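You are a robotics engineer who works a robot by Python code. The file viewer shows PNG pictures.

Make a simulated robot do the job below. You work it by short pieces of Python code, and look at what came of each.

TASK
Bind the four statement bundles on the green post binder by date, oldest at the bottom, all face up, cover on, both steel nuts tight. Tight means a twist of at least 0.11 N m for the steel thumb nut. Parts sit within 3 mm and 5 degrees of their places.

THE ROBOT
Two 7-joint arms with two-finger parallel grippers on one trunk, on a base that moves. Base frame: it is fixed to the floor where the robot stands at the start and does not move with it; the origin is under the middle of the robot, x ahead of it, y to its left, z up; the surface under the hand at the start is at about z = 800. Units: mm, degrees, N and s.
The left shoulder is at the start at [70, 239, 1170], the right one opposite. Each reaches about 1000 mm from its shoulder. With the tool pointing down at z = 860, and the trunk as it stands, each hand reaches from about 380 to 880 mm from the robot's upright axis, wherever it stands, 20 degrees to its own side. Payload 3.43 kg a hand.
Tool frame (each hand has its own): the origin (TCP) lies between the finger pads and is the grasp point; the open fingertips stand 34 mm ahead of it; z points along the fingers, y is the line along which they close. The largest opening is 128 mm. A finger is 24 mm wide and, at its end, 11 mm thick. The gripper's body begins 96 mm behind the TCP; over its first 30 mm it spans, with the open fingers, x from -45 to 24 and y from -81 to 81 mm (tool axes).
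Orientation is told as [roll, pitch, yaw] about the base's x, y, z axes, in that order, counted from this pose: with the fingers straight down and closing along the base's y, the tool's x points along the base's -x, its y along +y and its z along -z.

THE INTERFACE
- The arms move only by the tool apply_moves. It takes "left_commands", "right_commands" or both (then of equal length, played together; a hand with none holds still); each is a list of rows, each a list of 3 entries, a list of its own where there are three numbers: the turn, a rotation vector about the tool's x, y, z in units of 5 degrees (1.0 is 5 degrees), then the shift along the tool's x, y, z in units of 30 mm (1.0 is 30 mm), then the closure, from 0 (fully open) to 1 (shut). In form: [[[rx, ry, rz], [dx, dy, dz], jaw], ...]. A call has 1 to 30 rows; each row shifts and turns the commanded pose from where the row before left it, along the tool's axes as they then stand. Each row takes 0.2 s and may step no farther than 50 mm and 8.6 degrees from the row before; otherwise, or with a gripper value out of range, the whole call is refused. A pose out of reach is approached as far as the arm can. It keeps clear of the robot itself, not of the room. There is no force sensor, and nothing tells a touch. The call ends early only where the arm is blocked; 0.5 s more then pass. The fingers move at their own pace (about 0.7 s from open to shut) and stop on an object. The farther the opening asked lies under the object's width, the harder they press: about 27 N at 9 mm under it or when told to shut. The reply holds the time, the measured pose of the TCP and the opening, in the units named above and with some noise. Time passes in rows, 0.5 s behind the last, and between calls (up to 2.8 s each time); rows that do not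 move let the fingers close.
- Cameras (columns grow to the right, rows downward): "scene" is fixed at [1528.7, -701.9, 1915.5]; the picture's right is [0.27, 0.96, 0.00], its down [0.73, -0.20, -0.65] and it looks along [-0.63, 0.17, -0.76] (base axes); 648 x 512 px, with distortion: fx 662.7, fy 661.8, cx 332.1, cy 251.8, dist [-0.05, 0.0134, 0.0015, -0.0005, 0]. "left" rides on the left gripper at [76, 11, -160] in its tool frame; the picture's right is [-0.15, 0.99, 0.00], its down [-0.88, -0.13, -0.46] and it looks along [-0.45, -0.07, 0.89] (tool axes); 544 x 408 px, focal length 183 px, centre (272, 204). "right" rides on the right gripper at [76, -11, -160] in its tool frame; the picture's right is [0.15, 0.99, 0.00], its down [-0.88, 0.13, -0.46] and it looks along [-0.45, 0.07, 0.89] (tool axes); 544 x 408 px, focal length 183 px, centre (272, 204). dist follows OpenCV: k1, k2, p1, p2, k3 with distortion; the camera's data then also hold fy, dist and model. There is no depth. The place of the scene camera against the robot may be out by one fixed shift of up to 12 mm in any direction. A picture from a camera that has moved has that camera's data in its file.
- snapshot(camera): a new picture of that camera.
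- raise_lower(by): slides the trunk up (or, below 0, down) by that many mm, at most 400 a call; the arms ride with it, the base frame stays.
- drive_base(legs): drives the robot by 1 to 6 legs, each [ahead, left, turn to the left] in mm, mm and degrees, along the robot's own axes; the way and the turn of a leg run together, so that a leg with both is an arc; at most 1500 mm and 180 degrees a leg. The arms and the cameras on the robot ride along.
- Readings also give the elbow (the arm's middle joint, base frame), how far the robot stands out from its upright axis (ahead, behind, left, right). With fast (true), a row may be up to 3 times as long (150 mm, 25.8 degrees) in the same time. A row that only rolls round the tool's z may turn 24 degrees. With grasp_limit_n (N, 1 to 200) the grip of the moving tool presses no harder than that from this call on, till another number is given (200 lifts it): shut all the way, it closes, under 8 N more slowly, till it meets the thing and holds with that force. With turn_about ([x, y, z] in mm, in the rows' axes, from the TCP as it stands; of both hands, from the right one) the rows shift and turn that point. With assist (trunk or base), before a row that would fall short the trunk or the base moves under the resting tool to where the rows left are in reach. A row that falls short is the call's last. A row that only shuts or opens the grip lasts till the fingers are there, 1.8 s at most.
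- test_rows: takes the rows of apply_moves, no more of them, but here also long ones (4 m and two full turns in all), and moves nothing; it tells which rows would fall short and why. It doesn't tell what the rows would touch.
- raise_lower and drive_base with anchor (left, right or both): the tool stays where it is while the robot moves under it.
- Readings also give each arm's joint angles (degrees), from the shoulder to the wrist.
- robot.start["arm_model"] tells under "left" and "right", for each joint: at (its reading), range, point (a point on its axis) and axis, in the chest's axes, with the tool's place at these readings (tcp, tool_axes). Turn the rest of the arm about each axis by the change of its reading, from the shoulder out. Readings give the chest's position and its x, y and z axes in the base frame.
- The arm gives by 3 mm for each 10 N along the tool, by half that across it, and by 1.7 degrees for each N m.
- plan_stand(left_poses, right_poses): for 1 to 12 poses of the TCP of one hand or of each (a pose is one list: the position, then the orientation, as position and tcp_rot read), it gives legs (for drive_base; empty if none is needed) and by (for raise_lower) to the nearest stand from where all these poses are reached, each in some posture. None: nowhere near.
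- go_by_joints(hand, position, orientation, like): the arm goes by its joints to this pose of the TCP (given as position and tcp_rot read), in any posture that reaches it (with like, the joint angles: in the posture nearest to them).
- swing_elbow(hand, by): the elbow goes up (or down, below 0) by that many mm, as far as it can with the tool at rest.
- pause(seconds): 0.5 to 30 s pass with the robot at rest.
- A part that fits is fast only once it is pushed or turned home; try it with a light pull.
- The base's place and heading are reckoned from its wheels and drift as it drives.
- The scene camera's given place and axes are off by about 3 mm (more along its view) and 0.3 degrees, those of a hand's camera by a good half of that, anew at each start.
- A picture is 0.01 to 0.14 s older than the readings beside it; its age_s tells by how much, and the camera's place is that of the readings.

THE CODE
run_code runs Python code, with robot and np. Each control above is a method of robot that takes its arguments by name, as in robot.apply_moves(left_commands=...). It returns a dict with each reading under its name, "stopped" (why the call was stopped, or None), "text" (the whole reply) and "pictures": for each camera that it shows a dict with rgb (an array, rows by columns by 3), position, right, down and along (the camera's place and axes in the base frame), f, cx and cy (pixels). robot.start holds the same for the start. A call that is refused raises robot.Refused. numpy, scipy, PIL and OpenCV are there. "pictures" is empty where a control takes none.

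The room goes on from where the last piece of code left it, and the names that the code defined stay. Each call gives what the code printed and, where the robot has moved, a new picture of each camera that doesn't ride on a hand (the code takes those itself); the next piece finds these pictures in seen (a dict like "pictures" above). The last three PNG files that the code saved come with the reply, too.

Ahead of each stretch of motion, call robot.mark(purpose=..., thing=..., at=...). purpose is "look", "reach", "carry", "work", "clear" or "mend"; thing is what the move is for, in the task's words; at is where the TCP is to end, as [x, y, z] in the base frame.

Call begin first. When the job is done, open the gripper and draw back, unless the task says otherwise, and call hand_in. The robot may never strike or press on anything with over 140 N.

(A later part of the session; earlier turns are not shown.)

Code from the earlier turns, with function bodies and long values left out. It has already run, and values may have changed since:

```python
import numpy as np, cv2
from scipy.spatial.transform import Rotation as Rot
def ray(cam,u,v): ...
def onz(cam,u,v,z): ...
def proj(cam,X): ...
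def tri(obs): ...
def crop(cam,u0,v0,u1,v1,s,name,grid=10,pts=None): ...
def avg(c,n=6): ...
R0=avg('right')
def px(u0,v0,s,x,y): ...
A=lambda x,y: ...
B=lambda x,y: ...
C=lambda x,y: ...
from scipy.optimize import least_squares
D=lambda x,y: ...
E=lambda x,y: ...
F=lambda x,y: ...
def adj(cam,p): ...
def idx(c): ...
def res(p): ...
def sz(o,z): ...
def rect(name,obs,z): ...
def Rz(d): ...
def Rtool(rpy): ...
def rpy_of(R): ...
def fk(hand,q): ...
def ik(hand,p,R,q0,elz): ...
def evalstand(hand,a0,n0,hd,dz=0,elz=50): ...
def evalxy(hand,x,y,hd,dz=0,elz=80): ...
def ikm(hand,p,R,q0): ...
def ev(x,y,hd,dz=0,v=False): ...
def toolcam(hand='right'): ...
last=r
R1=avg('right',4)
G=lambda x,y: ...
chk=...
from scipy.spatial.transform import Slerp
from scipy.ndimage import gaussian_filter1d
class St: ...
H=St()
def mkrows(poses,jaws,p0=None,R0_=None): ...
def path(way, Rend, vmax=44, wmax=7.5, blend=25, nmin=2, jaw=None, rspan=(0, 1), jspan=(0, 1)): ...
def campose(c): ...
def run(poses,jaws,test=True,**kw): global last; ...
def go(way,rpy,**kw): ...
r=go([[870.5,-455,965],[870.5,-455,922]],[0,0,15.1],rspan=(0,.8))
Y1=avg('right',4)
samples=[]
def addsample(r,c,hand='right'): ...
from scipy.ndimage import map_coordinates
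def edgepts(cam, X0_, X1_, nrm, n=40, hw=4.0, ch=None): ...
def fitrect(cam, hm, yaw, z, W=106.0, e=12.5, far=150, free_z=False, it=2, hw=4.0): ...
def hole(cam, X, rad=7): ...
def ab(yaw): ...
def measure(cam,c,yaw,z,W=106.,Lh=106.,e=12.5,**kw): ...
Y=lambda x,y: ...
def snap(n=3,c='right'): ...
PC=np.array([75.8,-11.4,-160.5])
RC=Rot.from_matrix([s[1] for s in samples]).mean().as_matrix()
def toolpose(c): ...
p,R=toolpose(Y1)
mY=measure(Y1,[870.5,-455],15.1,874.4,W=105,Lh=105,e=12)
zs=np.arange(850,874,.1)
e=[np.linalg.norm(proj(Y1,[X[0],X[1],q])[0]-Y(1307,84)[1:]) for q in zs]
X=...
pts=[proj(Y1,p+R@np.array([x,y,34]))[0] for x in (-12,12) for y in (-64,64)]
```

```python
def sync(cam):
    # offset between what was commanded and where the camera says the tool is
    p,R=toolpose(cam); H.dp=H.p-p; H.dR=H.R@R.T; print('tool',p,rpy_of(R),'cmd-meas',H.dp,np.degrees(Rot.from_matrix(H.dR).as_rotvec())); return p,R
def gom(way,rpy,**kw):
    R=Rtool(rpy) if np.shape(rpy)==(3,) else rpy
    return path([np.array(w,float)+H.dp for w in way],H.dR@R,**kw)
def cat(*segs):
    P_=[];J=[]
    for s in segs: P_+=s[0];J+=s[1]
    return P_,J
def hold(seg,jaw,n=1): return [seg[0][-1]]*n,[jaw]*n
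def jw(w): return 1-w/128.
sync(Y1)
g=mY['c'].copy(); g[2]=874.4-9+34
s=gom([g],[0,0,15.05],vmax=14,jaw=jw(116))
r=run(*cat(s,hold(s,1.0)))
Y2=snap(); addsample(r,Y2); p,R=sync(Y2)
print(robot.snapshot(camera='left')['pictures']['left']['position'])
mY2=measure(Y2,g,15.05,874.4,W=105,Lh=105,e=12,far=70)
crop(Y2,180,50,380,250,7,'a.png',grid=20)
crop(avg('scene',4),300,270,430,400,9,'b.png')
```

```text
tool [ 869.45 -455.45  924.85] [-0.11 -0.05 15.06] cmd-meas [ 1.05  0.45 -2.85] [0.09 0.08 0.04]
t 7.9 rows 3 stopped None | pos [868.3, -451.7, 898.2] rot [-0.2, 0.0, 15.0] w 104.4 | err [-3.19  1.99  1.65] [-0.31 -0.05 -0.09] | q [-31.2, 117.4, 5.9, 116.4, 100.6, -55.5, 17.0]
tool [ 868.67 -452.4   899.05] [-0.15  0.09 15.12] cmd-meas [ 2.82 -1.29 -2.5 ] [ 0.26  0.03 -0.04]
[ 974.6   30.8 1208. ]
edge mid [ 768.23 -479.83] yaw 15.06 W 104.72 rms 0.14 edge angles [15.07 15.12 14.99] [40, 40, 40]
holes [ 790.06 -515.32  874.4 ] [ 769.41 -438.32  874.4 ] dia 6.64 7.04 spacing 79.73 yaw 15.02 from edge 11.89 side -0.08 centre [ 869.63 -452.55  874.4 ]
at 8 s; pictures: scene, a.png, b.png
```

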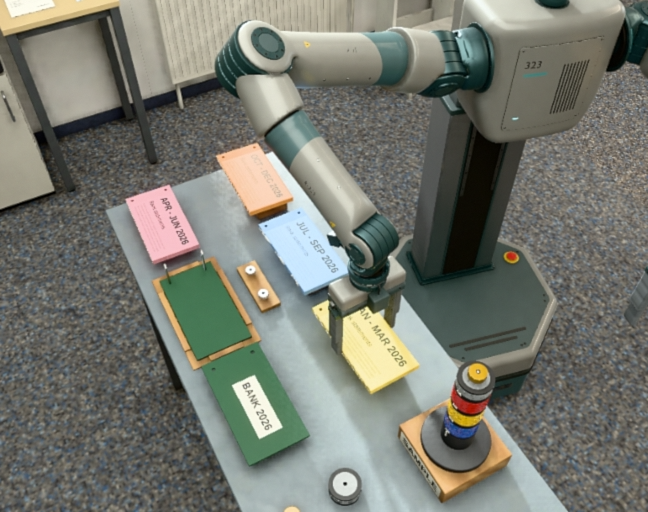

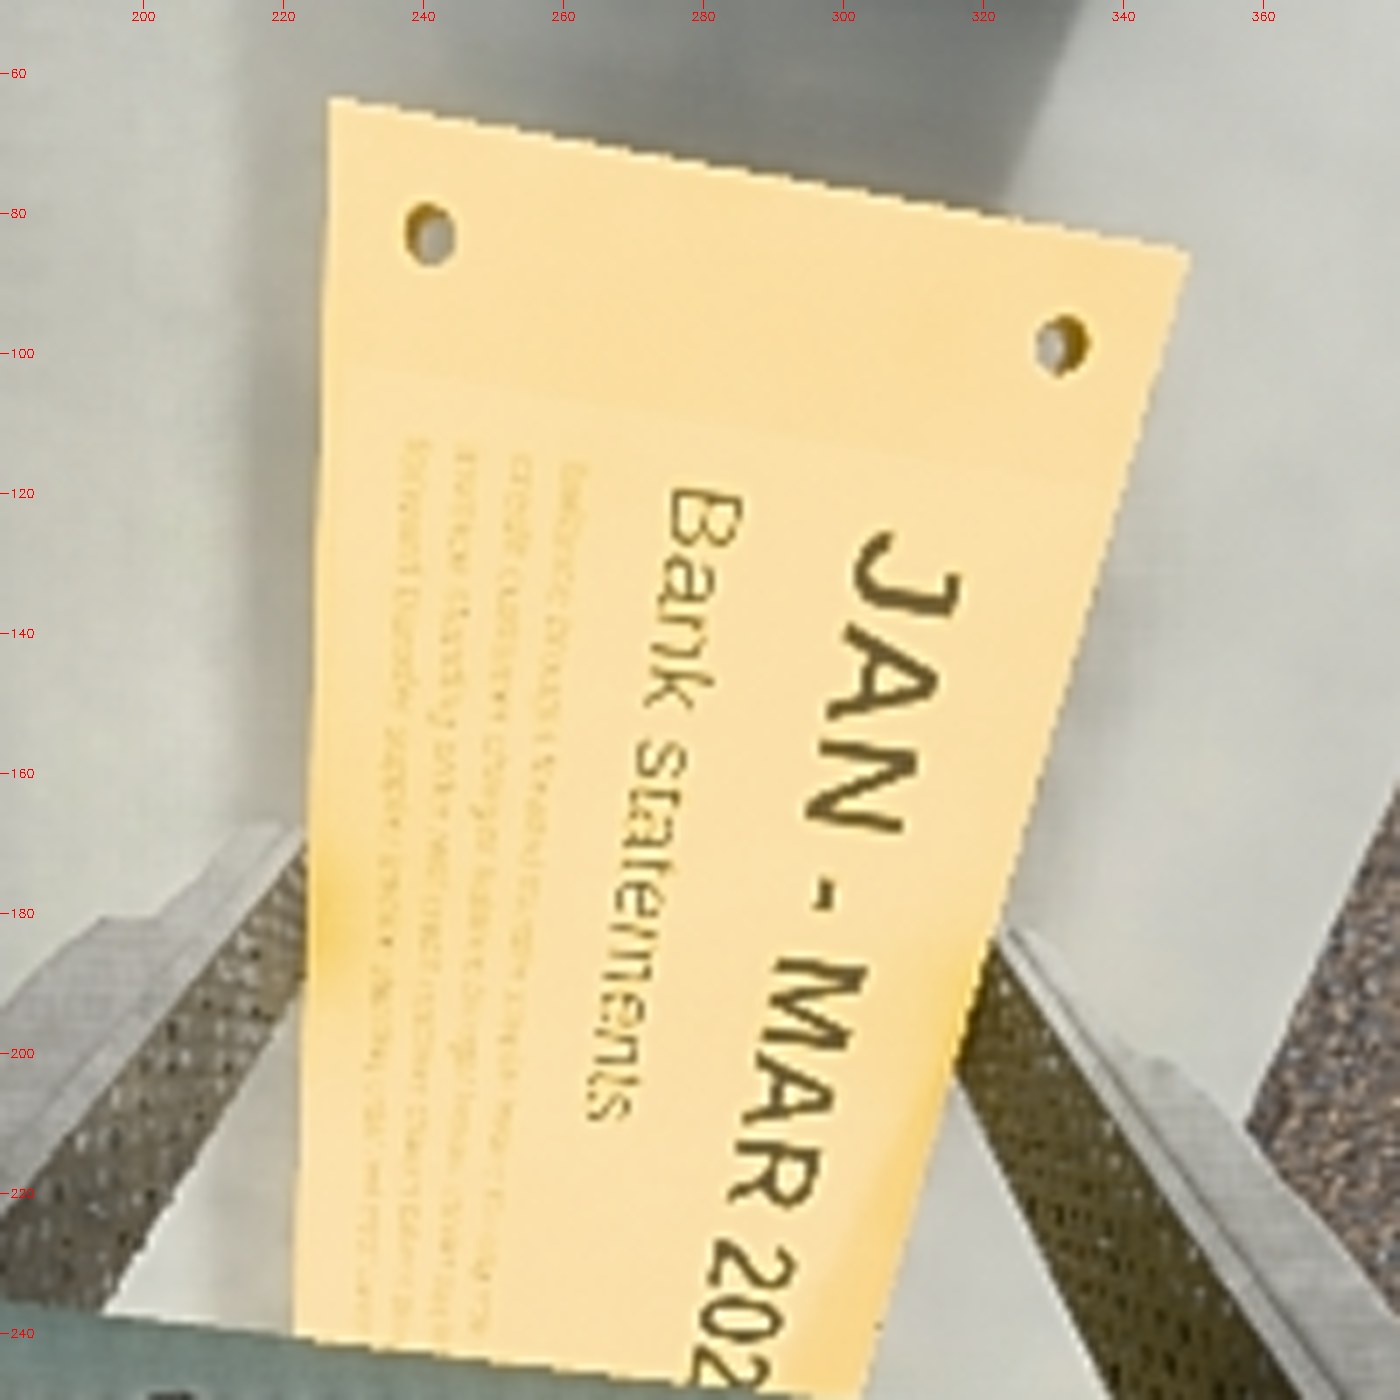

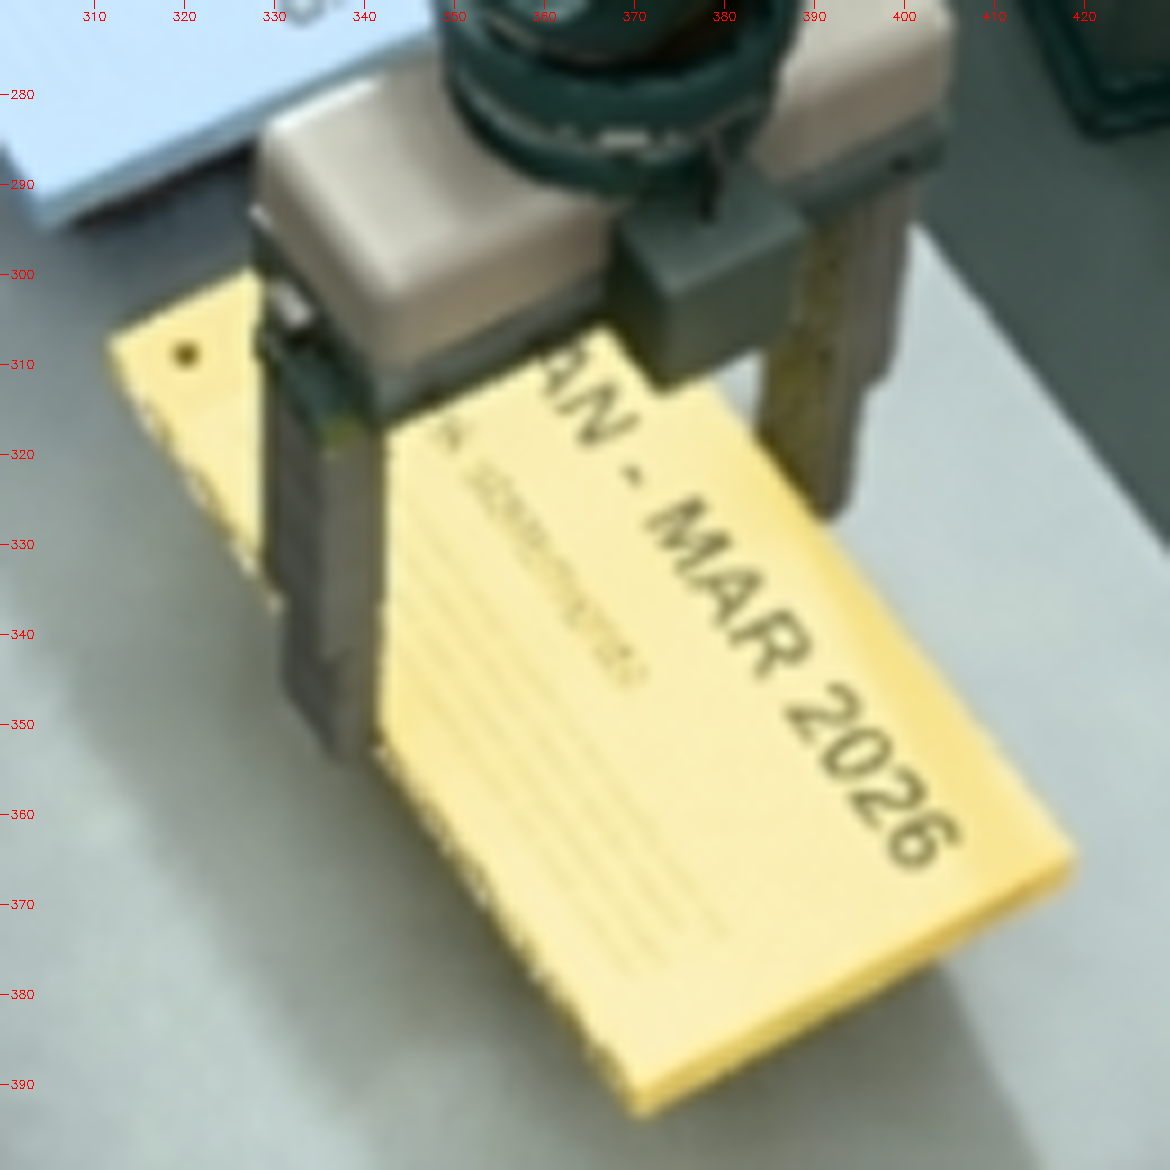

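```python
PM=np.array([587.4,-755.0,875.1]); PY=13.0
a,b=ab(PY)
t=PM+a*(92.1+25); t[2]=921.5
robot.mark(purpose='carry',thing='JAN-MAR 2026 statement bundle',at=[677,-734,847])
st_=H.p-H.dp
H.dp=np.array([1.5,-.3,-2.3])
s=gom([st_+[0,0,42],t+[0,0,18],t],[0,0,PY],blend=20,vmax=40,rspan=(.1,.9))
print(np.array([q[0] for q in s[0]]))
r=run(*s)
Y3=snap(); addsample(r,Y3); p,R=sync(Y3)
crop(Y3,180,20,380,250,7,'a.png',grid=20)
crop(Y3,220,35,360,115,12,'b.png',grid=10)
```

```text
[[ 871.21 -453.48  905.43]
 [ 869.65 -454.18  930.55]
 [ 853.58 -480.12  938.6 ]
 [ 833.34 -513.57  938.41]
 [ 813.1  -547.01  938.22]
 [ 792.86 -580.46  938.04]
 [ 772.62 -613.91  937.85]
 [ 752.38 -647.36  937.66]
 [ 732.14 -680.81  937.47]
 [ 712.16 -713.81  937.12]
 [ 703.5  -728.12  927.11]
 [ 703.   -728.96  919.2 ]]
t 10.8 rows 12 stopped None | pos [703.3, -729.3, 922.1] rot [0.2, 0.1, 13.2] w 104.4 | err [ 0.3  -0.34  2.9 ] [-0.06  0.13  0.24] | q [21.5, 115.1, -56.7, 92.6, 115.9, -58.7, -35.1]
tool [ 703.18 -729.4   921.41] [ 0.22  0.1  13.17] cmd-meas [-0.18  0.44 -2.21] [ 0.07 -0.12 -0.2 ]
at 11 s; pictures: scene, a.png, b.png
```

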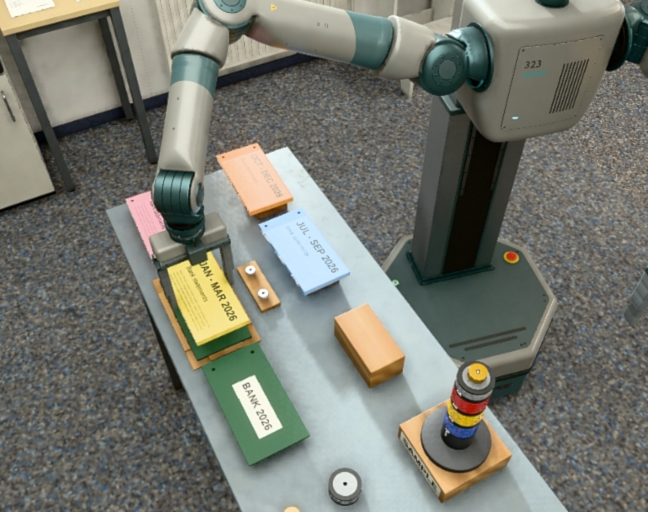

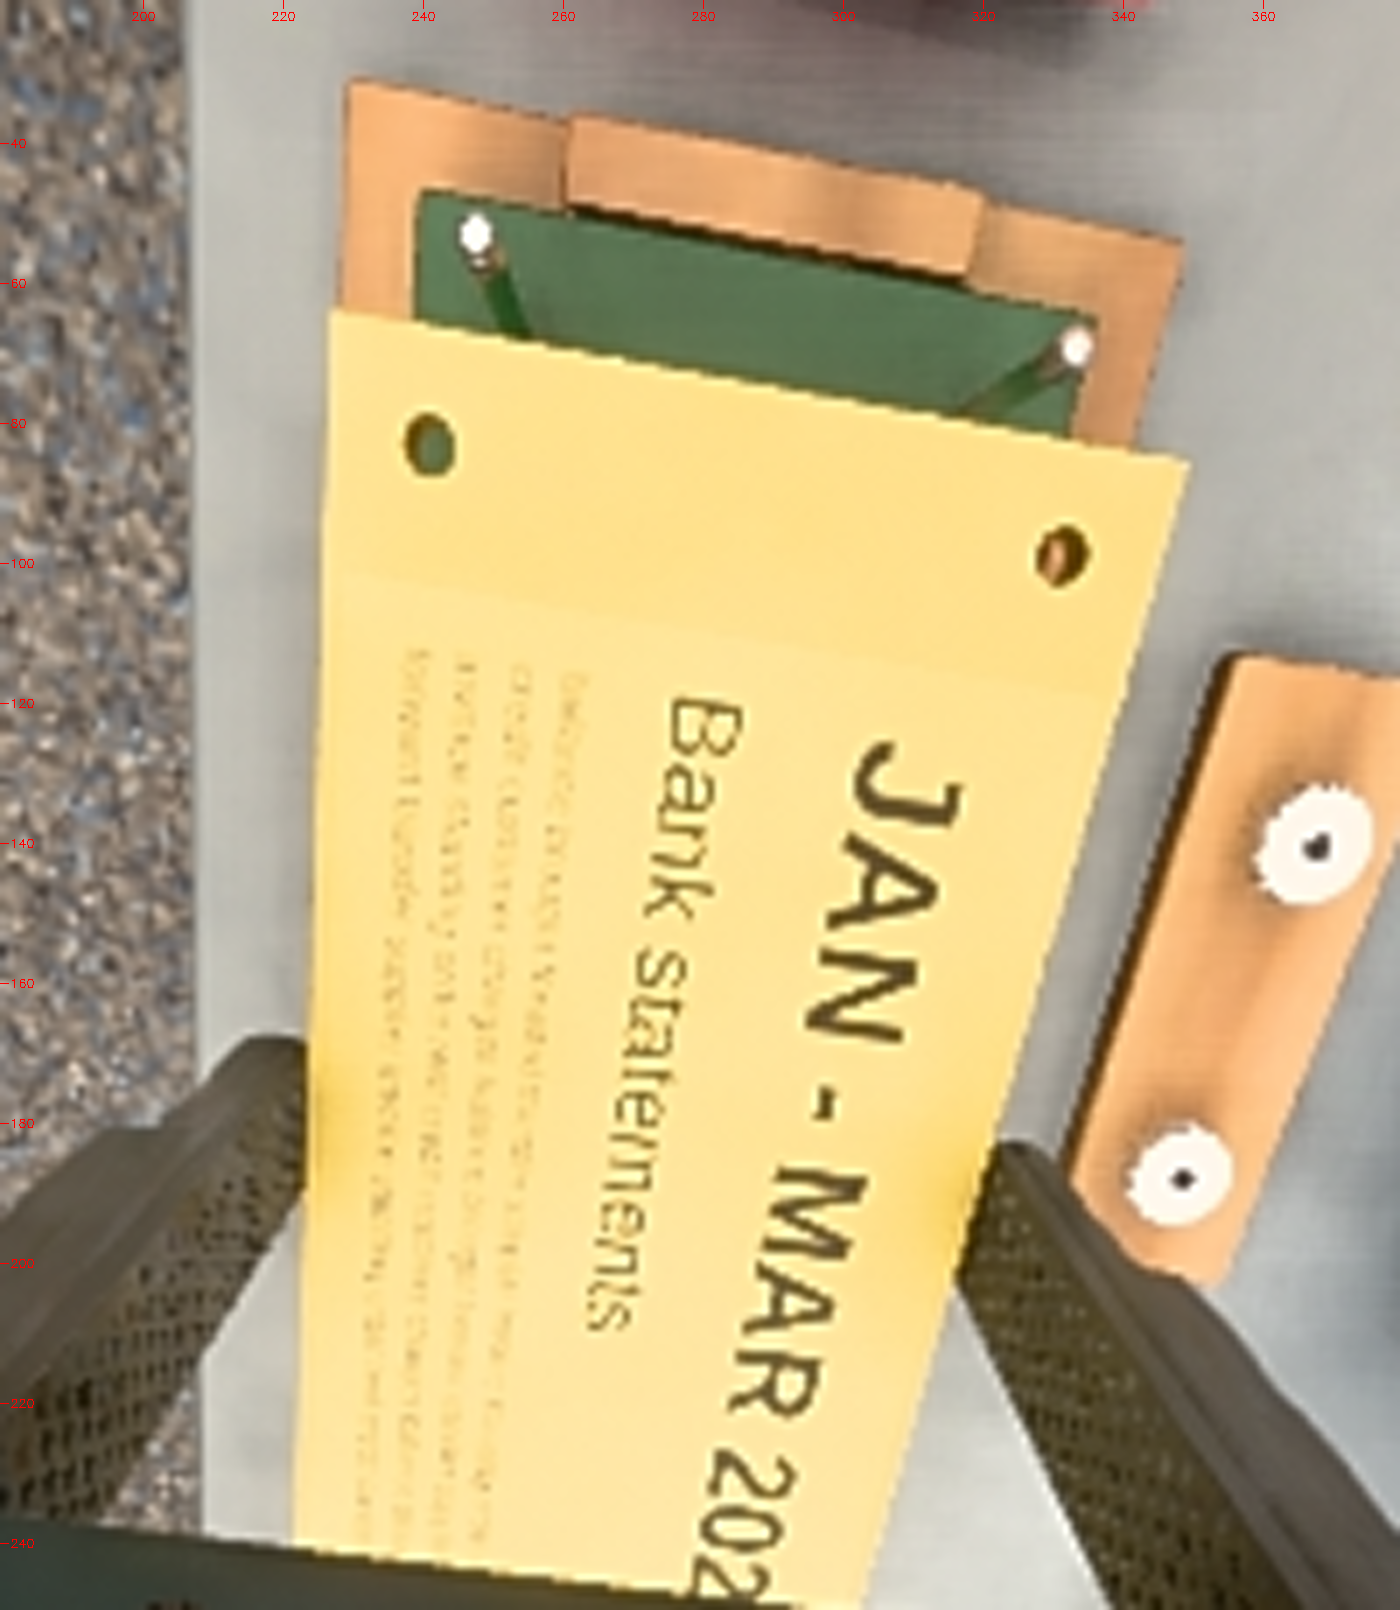

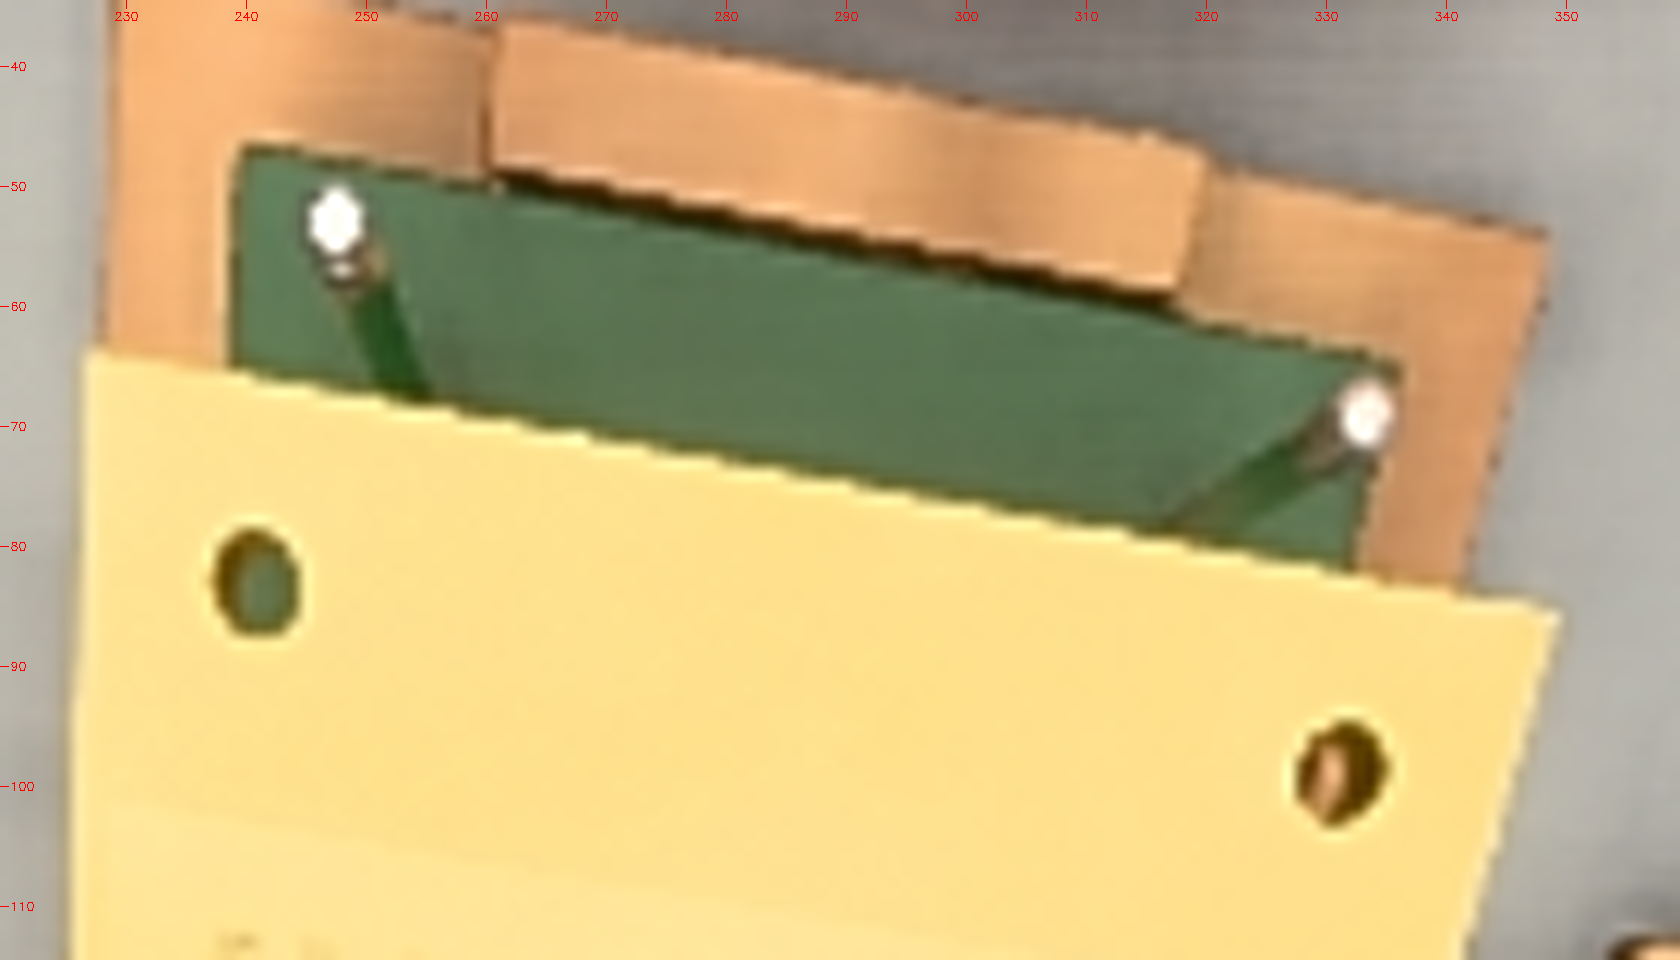

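```python
def blob(cam,u,v,rad=5,thr=None,ch=2):
    im=cam['rgb'].astype(float).min(-1); K=8
    for _ in range(3):
        g=np.arange(-rad,rad+.01,1/K); U,V=np.meshgrid(u+g,v+g); rr=np.hypot(U-u,V-v)
        val=map_coordinates(im,[V,U],order=1); t=thr or 170
        m=(val>t)&(rr<rad); u,v=U[m].mean(),V[m].mean()
    return u,v,2*np.sqrt(m.sum()/K/K/np.pi)
b1=blob(Y3,247.5,52.7,4);b2=blob(Y3,333.2,68.8,4);print(b1,b2)
for z in (873,875,877):
    q1,q2=onz(Y3,*b1[:2],z),onz(Y3,*b2[:2],z); h=q2-q1; print(z,q1,q2,np.linalg.norm(h),np.degrees(np.arctan2(-h[0],h[1])))
print(tri([(Y3,)+b1[:2],G(180,108)]),tri([(Y3,)+b2[:2],G(413,80)]))
mY3=measure(Y3,p,13.1,p[2]-25.2,W=105,Lh=105,e=12,far=70)
Z=lambda x,y:(Y3,)+px(220,35,12,x,y)
Z7=lambda x,y:(Y3,)+px(180,20,7,x,y)
for k,o in {'back c1':(Z(238,144),G(256,127)),'back c2':(Z(1402,366),G(551,93)),'rail a':(Z(494,166),G(315,98)),'rail a0':(Z(500,19),G(298,73)),'rail b0':(Z(1209,147),G(476,51)),'rail b':(Z(1178,292),G(484,82)),'jig':(Z(1552,233),G(581,46)),'jig2':(Z7(347,78),G(216,88)),'nut1':(Z7(1317,847),G(748,313)),'nut2':(Z7(1183,1180),G(780,510)),'tray':(Z7(1236,655),G(688,234))}.items(): print(k,*tri(o))
crop(R1,90,0,230,160,9,'a.png')
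crop(Y1,10,0,180,60,9,'b.png')
```

```text
(np.float64(247.5112126879071), np.float64(52.89211031952022), np.float64(4.557380834809874)) (np.float64(333.3733746907853), np.float64(69.14474589288575), np.float64(4.1841419359420025))
873 [ 597.11 -794.57  873.  ] [ 579.05 -716.21  873.  ] 80.4076955951543 12.978597242942826
875 [ 597.45 -794.22  875.  ] [ 579.56 -716.62  875.  ] 79.6382439626647 12.978597242942774
877 [ 597.78 -793.87  877.  ] [ 580.07 -717.02  877.  ] 78.86879233017528 12.978597242942865
(array([ 596.66, -794.27,  874.44]), [0.68837529740546, 0.6883752974054398]) (array([ 578.83, -716.54,  874.85]), [0.6737561067334993, 0.673756106733408])
edge mid [ 601.81 -753.14] yaw 13.16 W 104.99 rms 0.13 edge angles [13.18 13.18 13.07] [40, 40, 40]
holes [ 622.56 -789.44  896.21] [ 604.43 -711.6   896.21] dia 6.53 7.14 spacing 79.93 yaw 13.11 from edge 11.98 side -0.11 centre [ 704.05 -729.24  896.21]
back c1 [ 583.52 -816.46  808.43] [0.5749402344289698, 0.5749402344288842]
back c2 [ 557.41 -702.07  809.05] [0.4048692017385415, 0.4048692017386675]
rail a [ 573.46 -792.79  807.  ] [2.712973476274608, 2.7129734762748154]
rail a0 [ 565.66 -795.77  809.89] [0.6555365103922169, 0.6555365103921349]
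rail b0 [ 549.45 -728.52  809.4 ] [0.3579036809822994, 0.35790368098227127]
rail b [ 559.53 -726.05  810.55] [1.6504974384203328, 1.6504974384201467]
jig [ 540.5  -692.24  802.55] [0.4717458462313196, 0.47174584623153537]
jig2 [ 572.83 -832.97  802.47] [0.8194409340659172, 0.8194409340658954]
nut1 [ 617.84 -623.68  825.3 ] [0.5058146827534362, 0.5058146827535686]
nut2 [ 686.03 -610.64  826.28] [0.7494622944002488, 0.74946229440018]
tray [ 593.35 -651.29  811.35] [0.5327028912969809, 0.5327028912971132]
at 11 s; pictures: a.png, b.png
```

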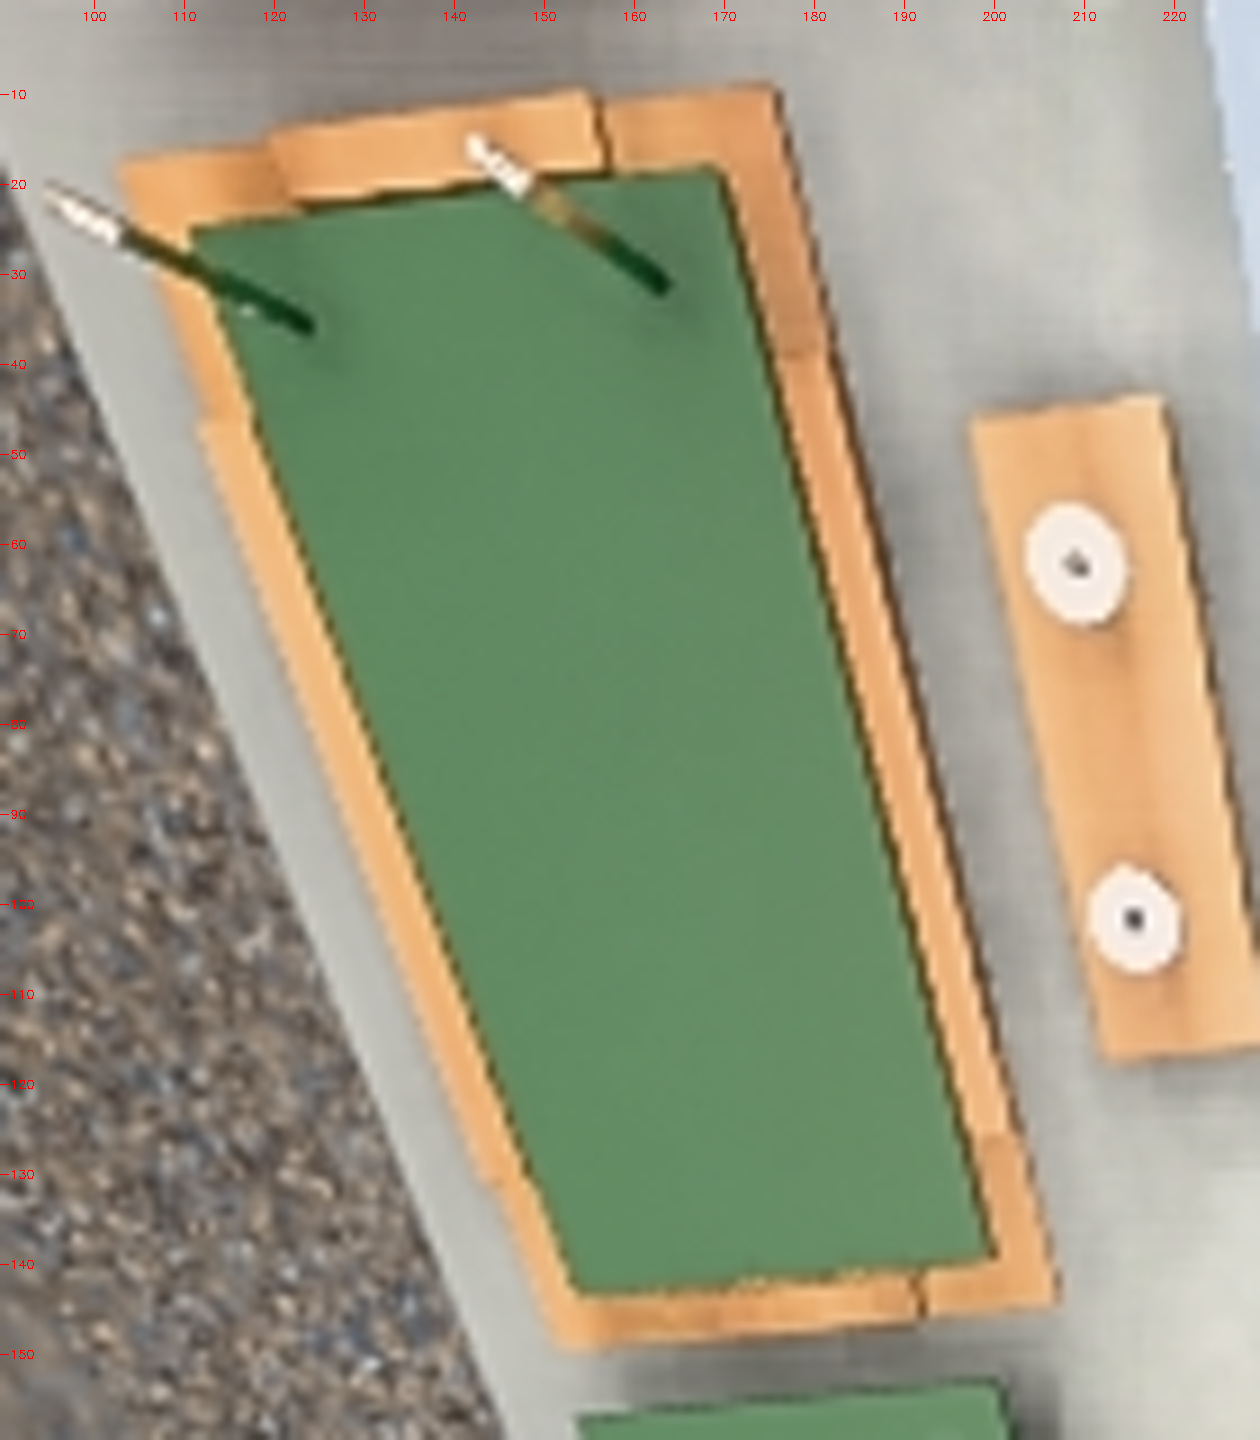

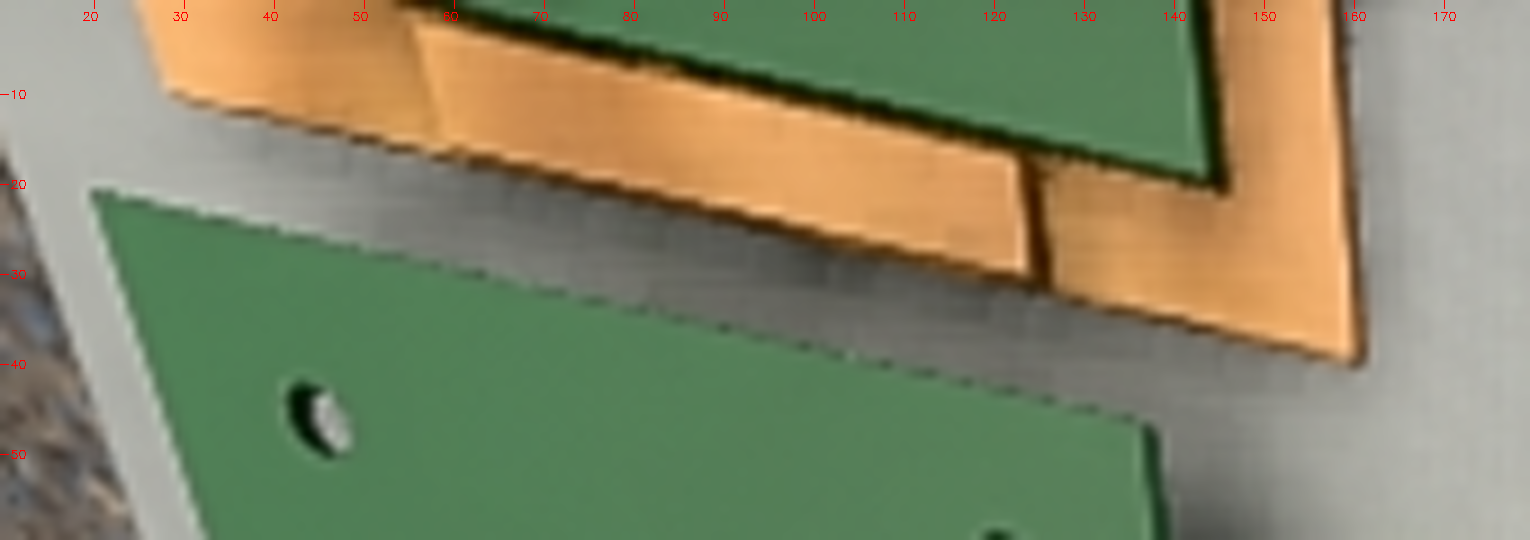

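```python
PZ=874.2
P1,P2=onz(Y3,*b1[:2],PZ),onz(Y3,*b2[:2],PZ); PM=(P1+P2)/2; PY=13.0; print(PM)
def inhand(m,cam,e=12.):
    p,R=toolpose(cam); a,b=ab(m['yaw']); hm=m['o']+a*e; hm=(hm+m['m'])/2
    H.hm=R.T@(hm-p); H.dyaw=m['yaw']-rpy_of(R)[2]; print('holes in hand',H.hm,'dyaw',H.dyaw)
def aligned(ztop):
    R=Rtool([0,0,PY-H.dyaw]); return np.array([PM[0],PM[1],ztop])-R@H.hm,R
def offs(cam):
    p,R=toolpose(cam); a,b=ab(PY); hm=p+R@H.hm; d=hm-PM; dy=rpy_of(R)[2]+H.dyaw-PY
    print('holes - posts: along %.2f across %.2f yaw %.2f top z %.2f'%(d@a,d@b,dy,hm[2])); return d@a,d@b,dy,hm[2]
inhand(mY3,Y3); offs(Y3)
t,Rt=aligned(PZ+3+11.5)
r=run(*gom([t],Rt,vmax=12))
Y4=snap(); addsample(r,Y4); p,R=sync(Y4); offs(Y4)
crop(Y4,225,60,350,115,13,'a.png',pts=proj(Y4,[P1,P2]))
```

```text
[ 588.33 -755.41  874.2 ]
holes in hand [92.08 -0.18 25.37] dyaw -0.010857184353524119
holes - posts: along 25.63 across -0.84 yaw 0.16 top z 896.21
t 12.0 rows 4 stopped None | pos [676.9, -732.7, 913.4] rot [0.2, -0.3, 12.7] w 104.4 | err [-0.93  1.36  1.54] [ 0.16 -0.17 -0.11] | q [24.2, 116.9, -62.7, 93.9, 117.2, -55.4, -37.4]
tool [ 676.41 -734.13  913.67] [ 0.07 -0.34 12.75] cmd-meas [ 1.42  0.07 -1.81] [-0.08  0.2   0.06]
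holes - posts: along -1.33 across 1.17 yaw -0.26 top z 887.75
at 12 s; pictures: scene, a.png
```

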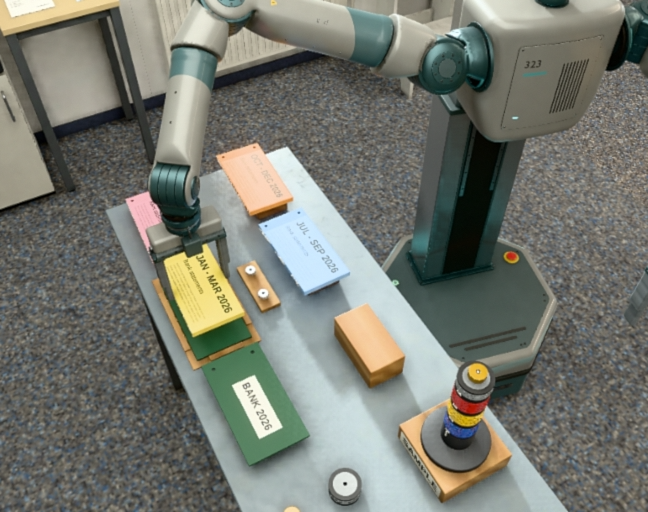

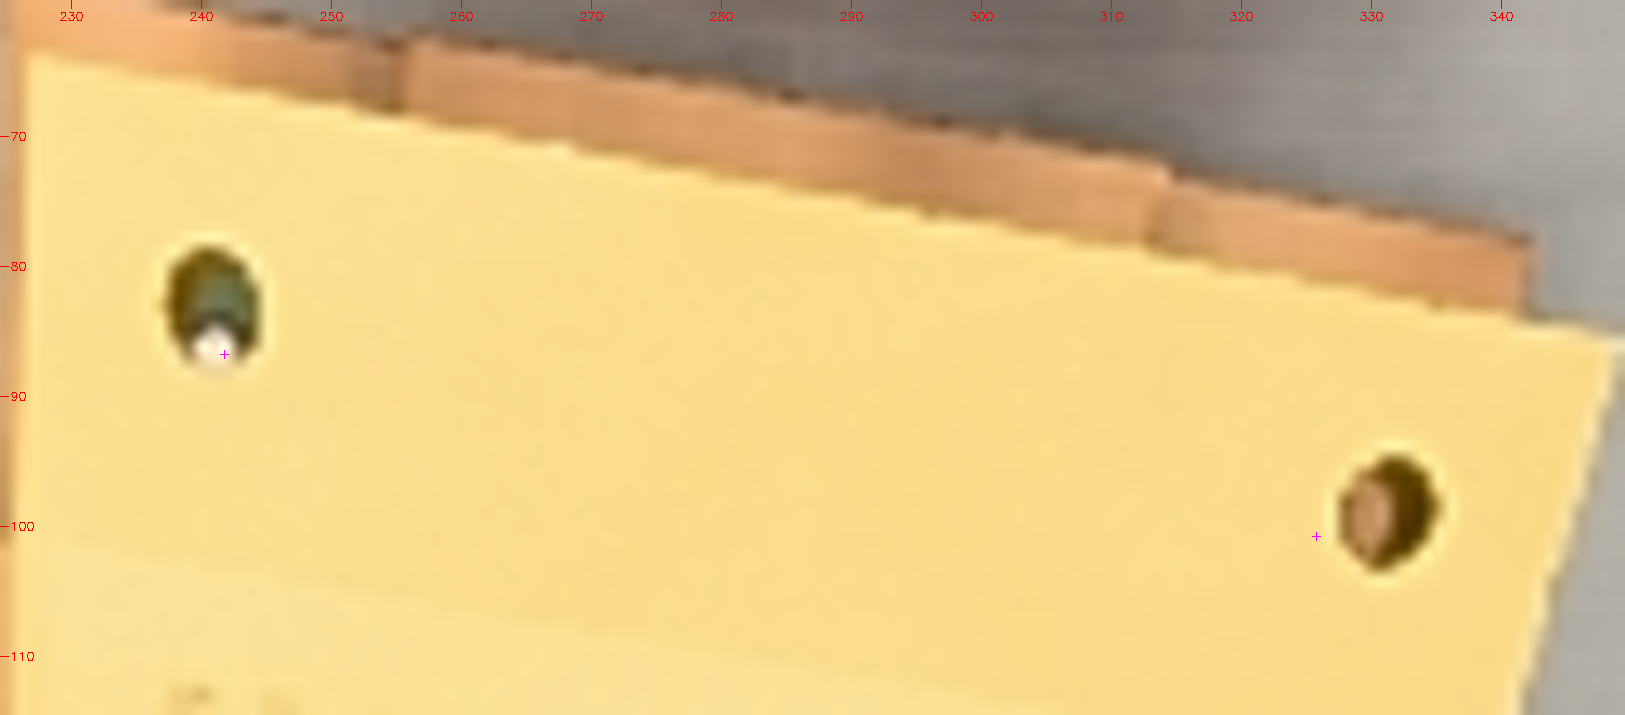

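```python
Y4b=snap(); p,R=sync(Y4b); offs(Y4b)
def nutc(cam,X):
    u,v=proj(cam,X)[0]; im=cam['rgb'].astype(float)[...,2]; K=4; rad=14
    for _ in range(3):
        g=np.arange(-rad,rad+.01,1/K); U,V=np.meshgrid(u+g,v+g); rr=np.hypot(U-u,V-v)
        val=map_coordinates(im,[V,U],order=1); m=((val>185)|(rr<4))&(rr<rad); u,v=U[m].mean(),V[m].mean()
    return onz(cam,u,v,X[2])
N1=np.array([617.8,-623.7,825.7]);N2=np.array([686,-610.6,825.7])
for c in (Y3,Y4,Y4b): print(nutc(c,N1),nutc(c,N2))
print(blob(Y4b,241,86.5,2.5))
crop(Y4b,225,60,350,115,13,'a.png',pts=proj(Y4b,[P1,P2]))
crop(Y4b,0,0,544,260,3,'b.png',grid=50)
```

```text
tool [ 676.41 -734.13  913.67] [ 0.07 -0.34 12.75] cmd-meas [ 1.42  0.07 -1.81] [-0.08  0.2   0.06]
holes - posts: along -1.33 across 1.17 yaw -0.26 top z 887.75
[ 618.26 -623.99  825.7 ] [ 686.63 -610.26  825.7 ]
[ 618.13 -624.11  825.7 ] [ 681.95 -609.55  825.7 ]
[ 618.15 -624.19  825.7 ] [ 681.99 -610.33  825.7 ]
(np.float64(241.11323328269975), np.float64(86.43032981922909), np.float64(2.00961605311981))
at 12 s; pictures: a.png, b.png
```

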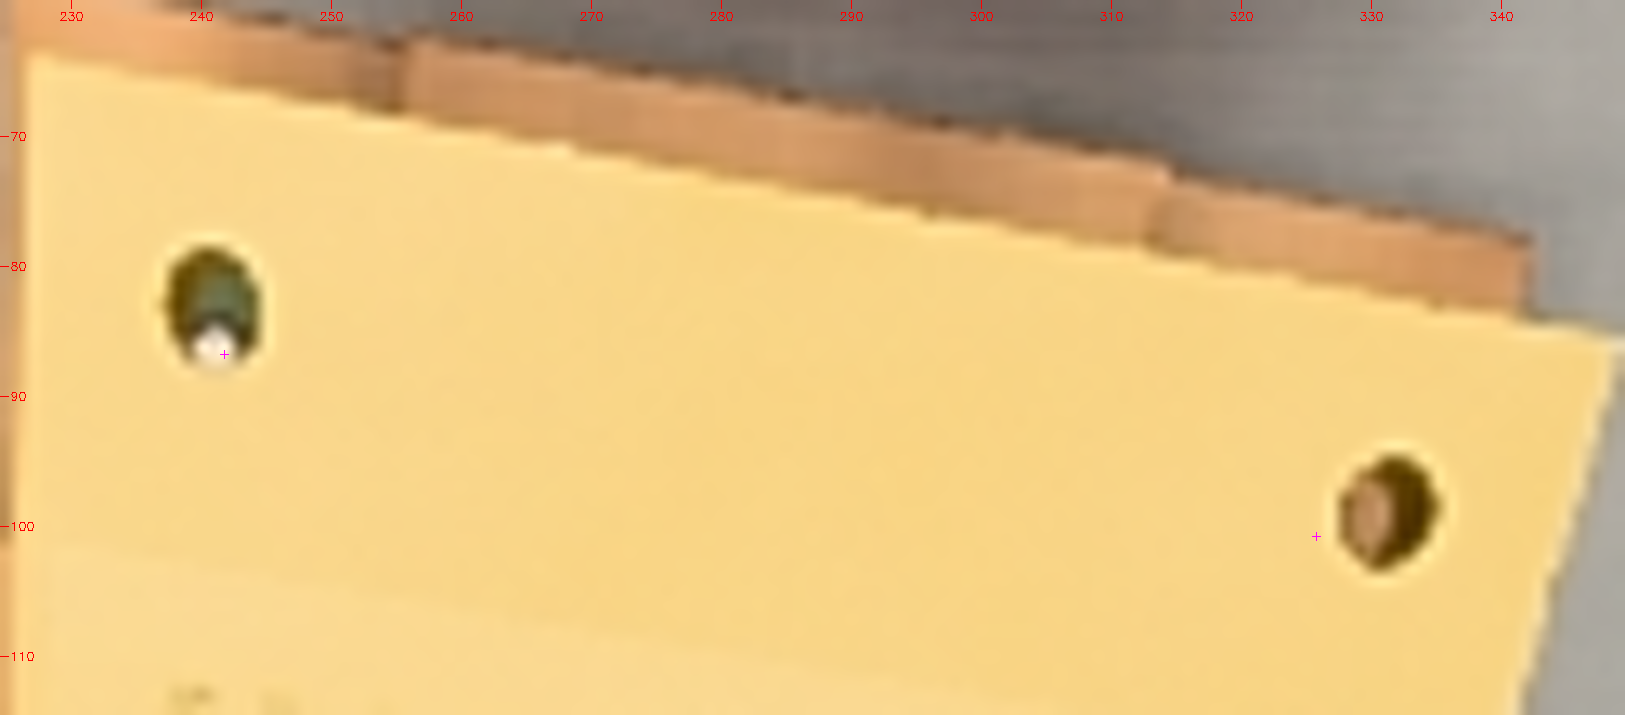

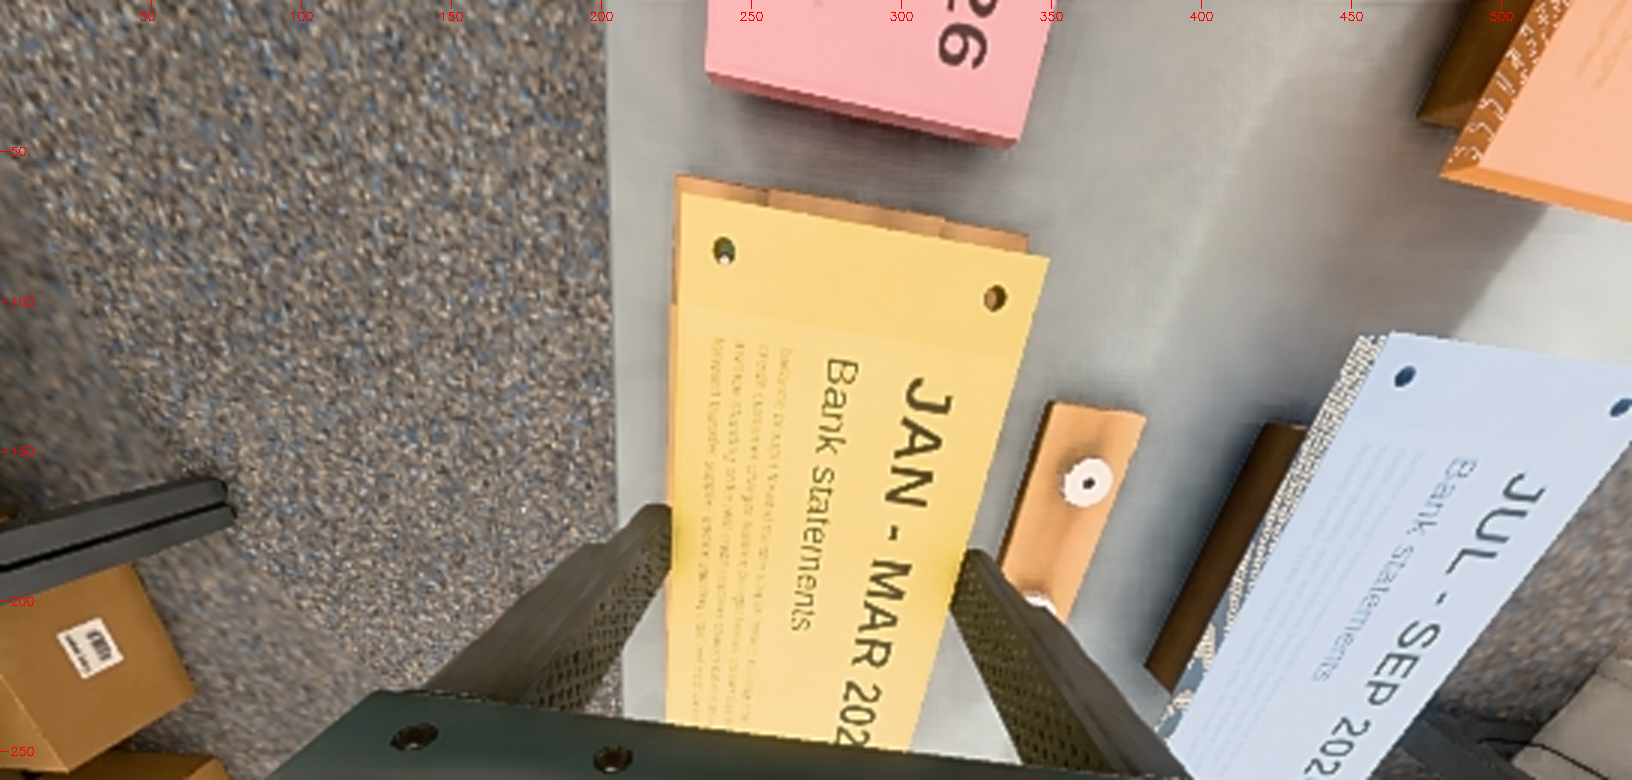

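```python
t,Rt=aligned(PZ+1.5+11.5)
r=run(*gom([t],Rt,vmax=12,nmin=1))
Y5=snap(); addsample(r,Y5); p,R=sync(Y5); offs(Y5)
crop(Y5,225,60,350,115,13,'a.png',pts=proj(Y5,[P1,P2]))
```

```text
t 12.7 rows 1 stopped None | pos [676.8, -734.0, 914.1] rot [0.0, 0.4, 13.1] w 104.4 | err [-2.63  0.43  3.34] [0.03 0.19 0.03] | q [23.5, 116.5, -61.9, 93.8, 116.5, -55.9, -37.1]
tool [ 677.66 -733.56  912.06] [-0.02  0.41 13.23] cmd-meas [ 1.77 -0.87 -1.3 ] [ 0.03 -0.2  -0.17]
holes - posts: along -0.31 across 0.63 yaw 0.22 top z 887.35
at 13 s; pictures: scene, a.png
```

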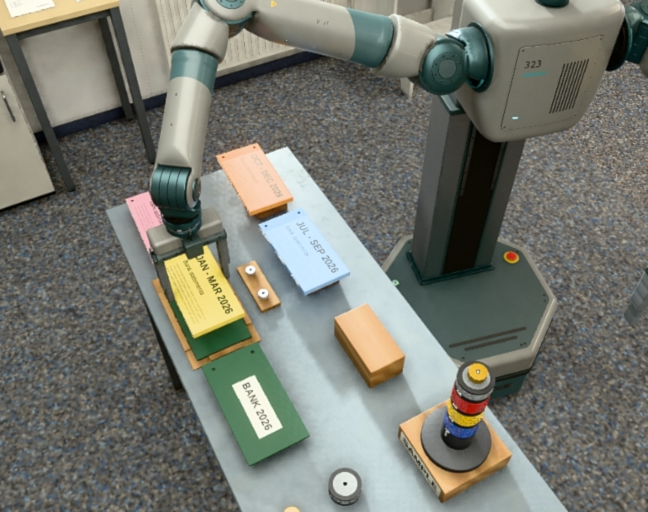

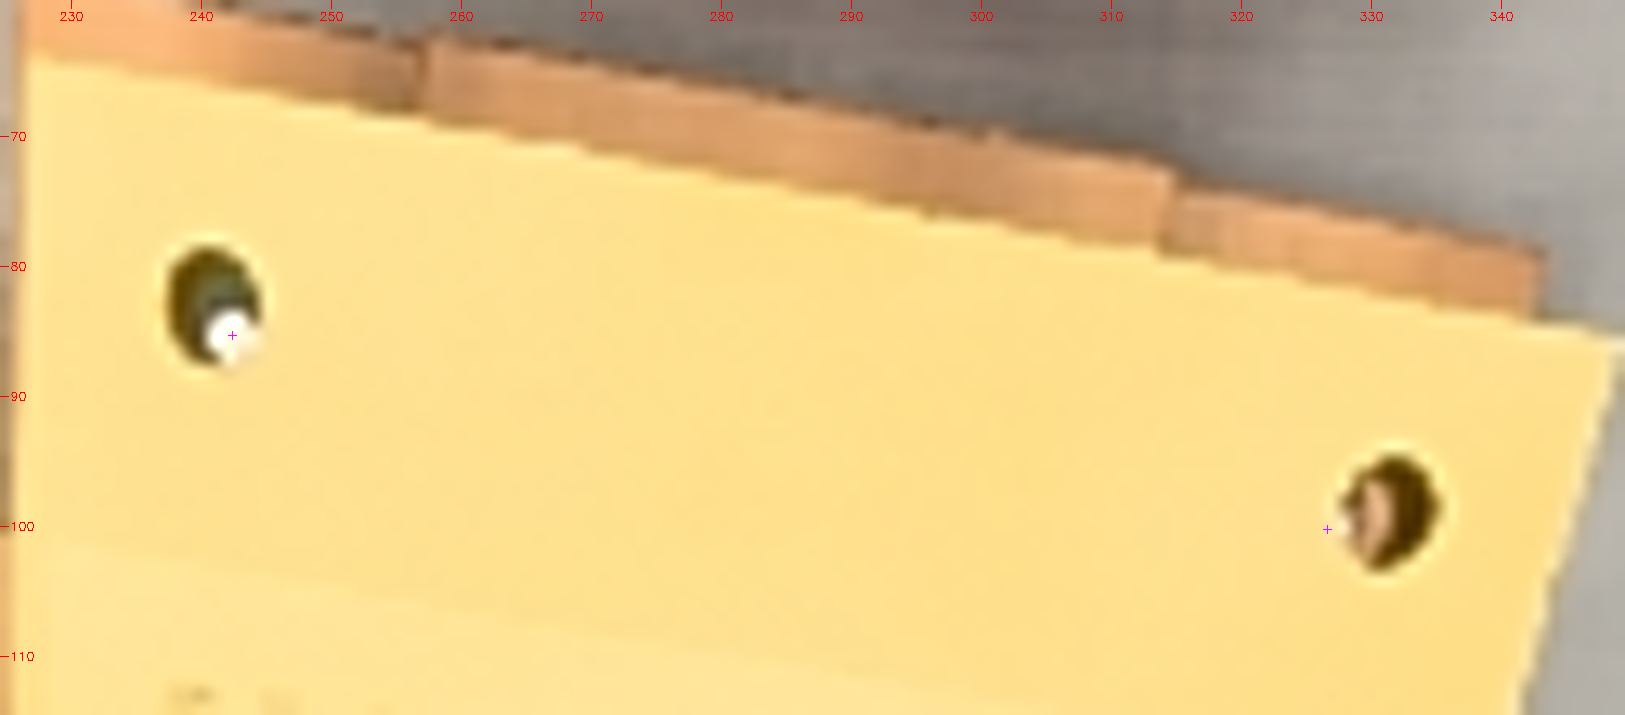

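```python
H.dp=np.array([1.6,-.6,-1.7]); H.dR=Rot.from_rotvec(np.radians([.04,-.08,-.1])).as_matrix()
t,Rt=aligned(PZ-5+11.5)
r=run(*gom([t],Rt,vmax=4))
Y6=snap(); addsample(r,Y6); p,R=sync(Y6); offs(Y6)
m=measure(Y6,p,13,p[2]-25.3,W=105,Lh=105,e=12,far=70)
crop(Y6,215,55,360,115,11,'a.png',pts=proj(Y6,[P1,P2]))
```

```text
t 13.5 rows 2 stopped None | pos [677.5, -735.0, 907.8] rot [-0.1, 0.0, 13.1] w 104.4 | err [-2.11  0.1   3.43] [-0.12  0.09  0.19] | q [23.7, 116.2, -62.6, 93.8, 116.3, -54.9, -37.1]
tool [ 678.84 -734.05  906.2 ] [-0.14 -0.02 13.22] cmd-meas [ 0.77 -1.05 -1.83] [ 0.18 -0.03 -0.31]
holes - posts: along 0.92 across -0.14 yaw 0.21 top z 880.80
edge mid [ 577.88 -758.75] yaw 12.94 W 106.49 rms 0.45 edge angles [13.17 11.12 13.18] [40, 40, 40]
holes [ 598.36 -794.4   880.9 ] [ 580.18 -716.5   880.9 ] dia 6.88 7.11 spacing 80.00 yaw 13.14 from edge 11.84 side 0.66 centre [ 680.21 -735.24  880.9 ]
at 13 s; pictures: scene, a.png
```

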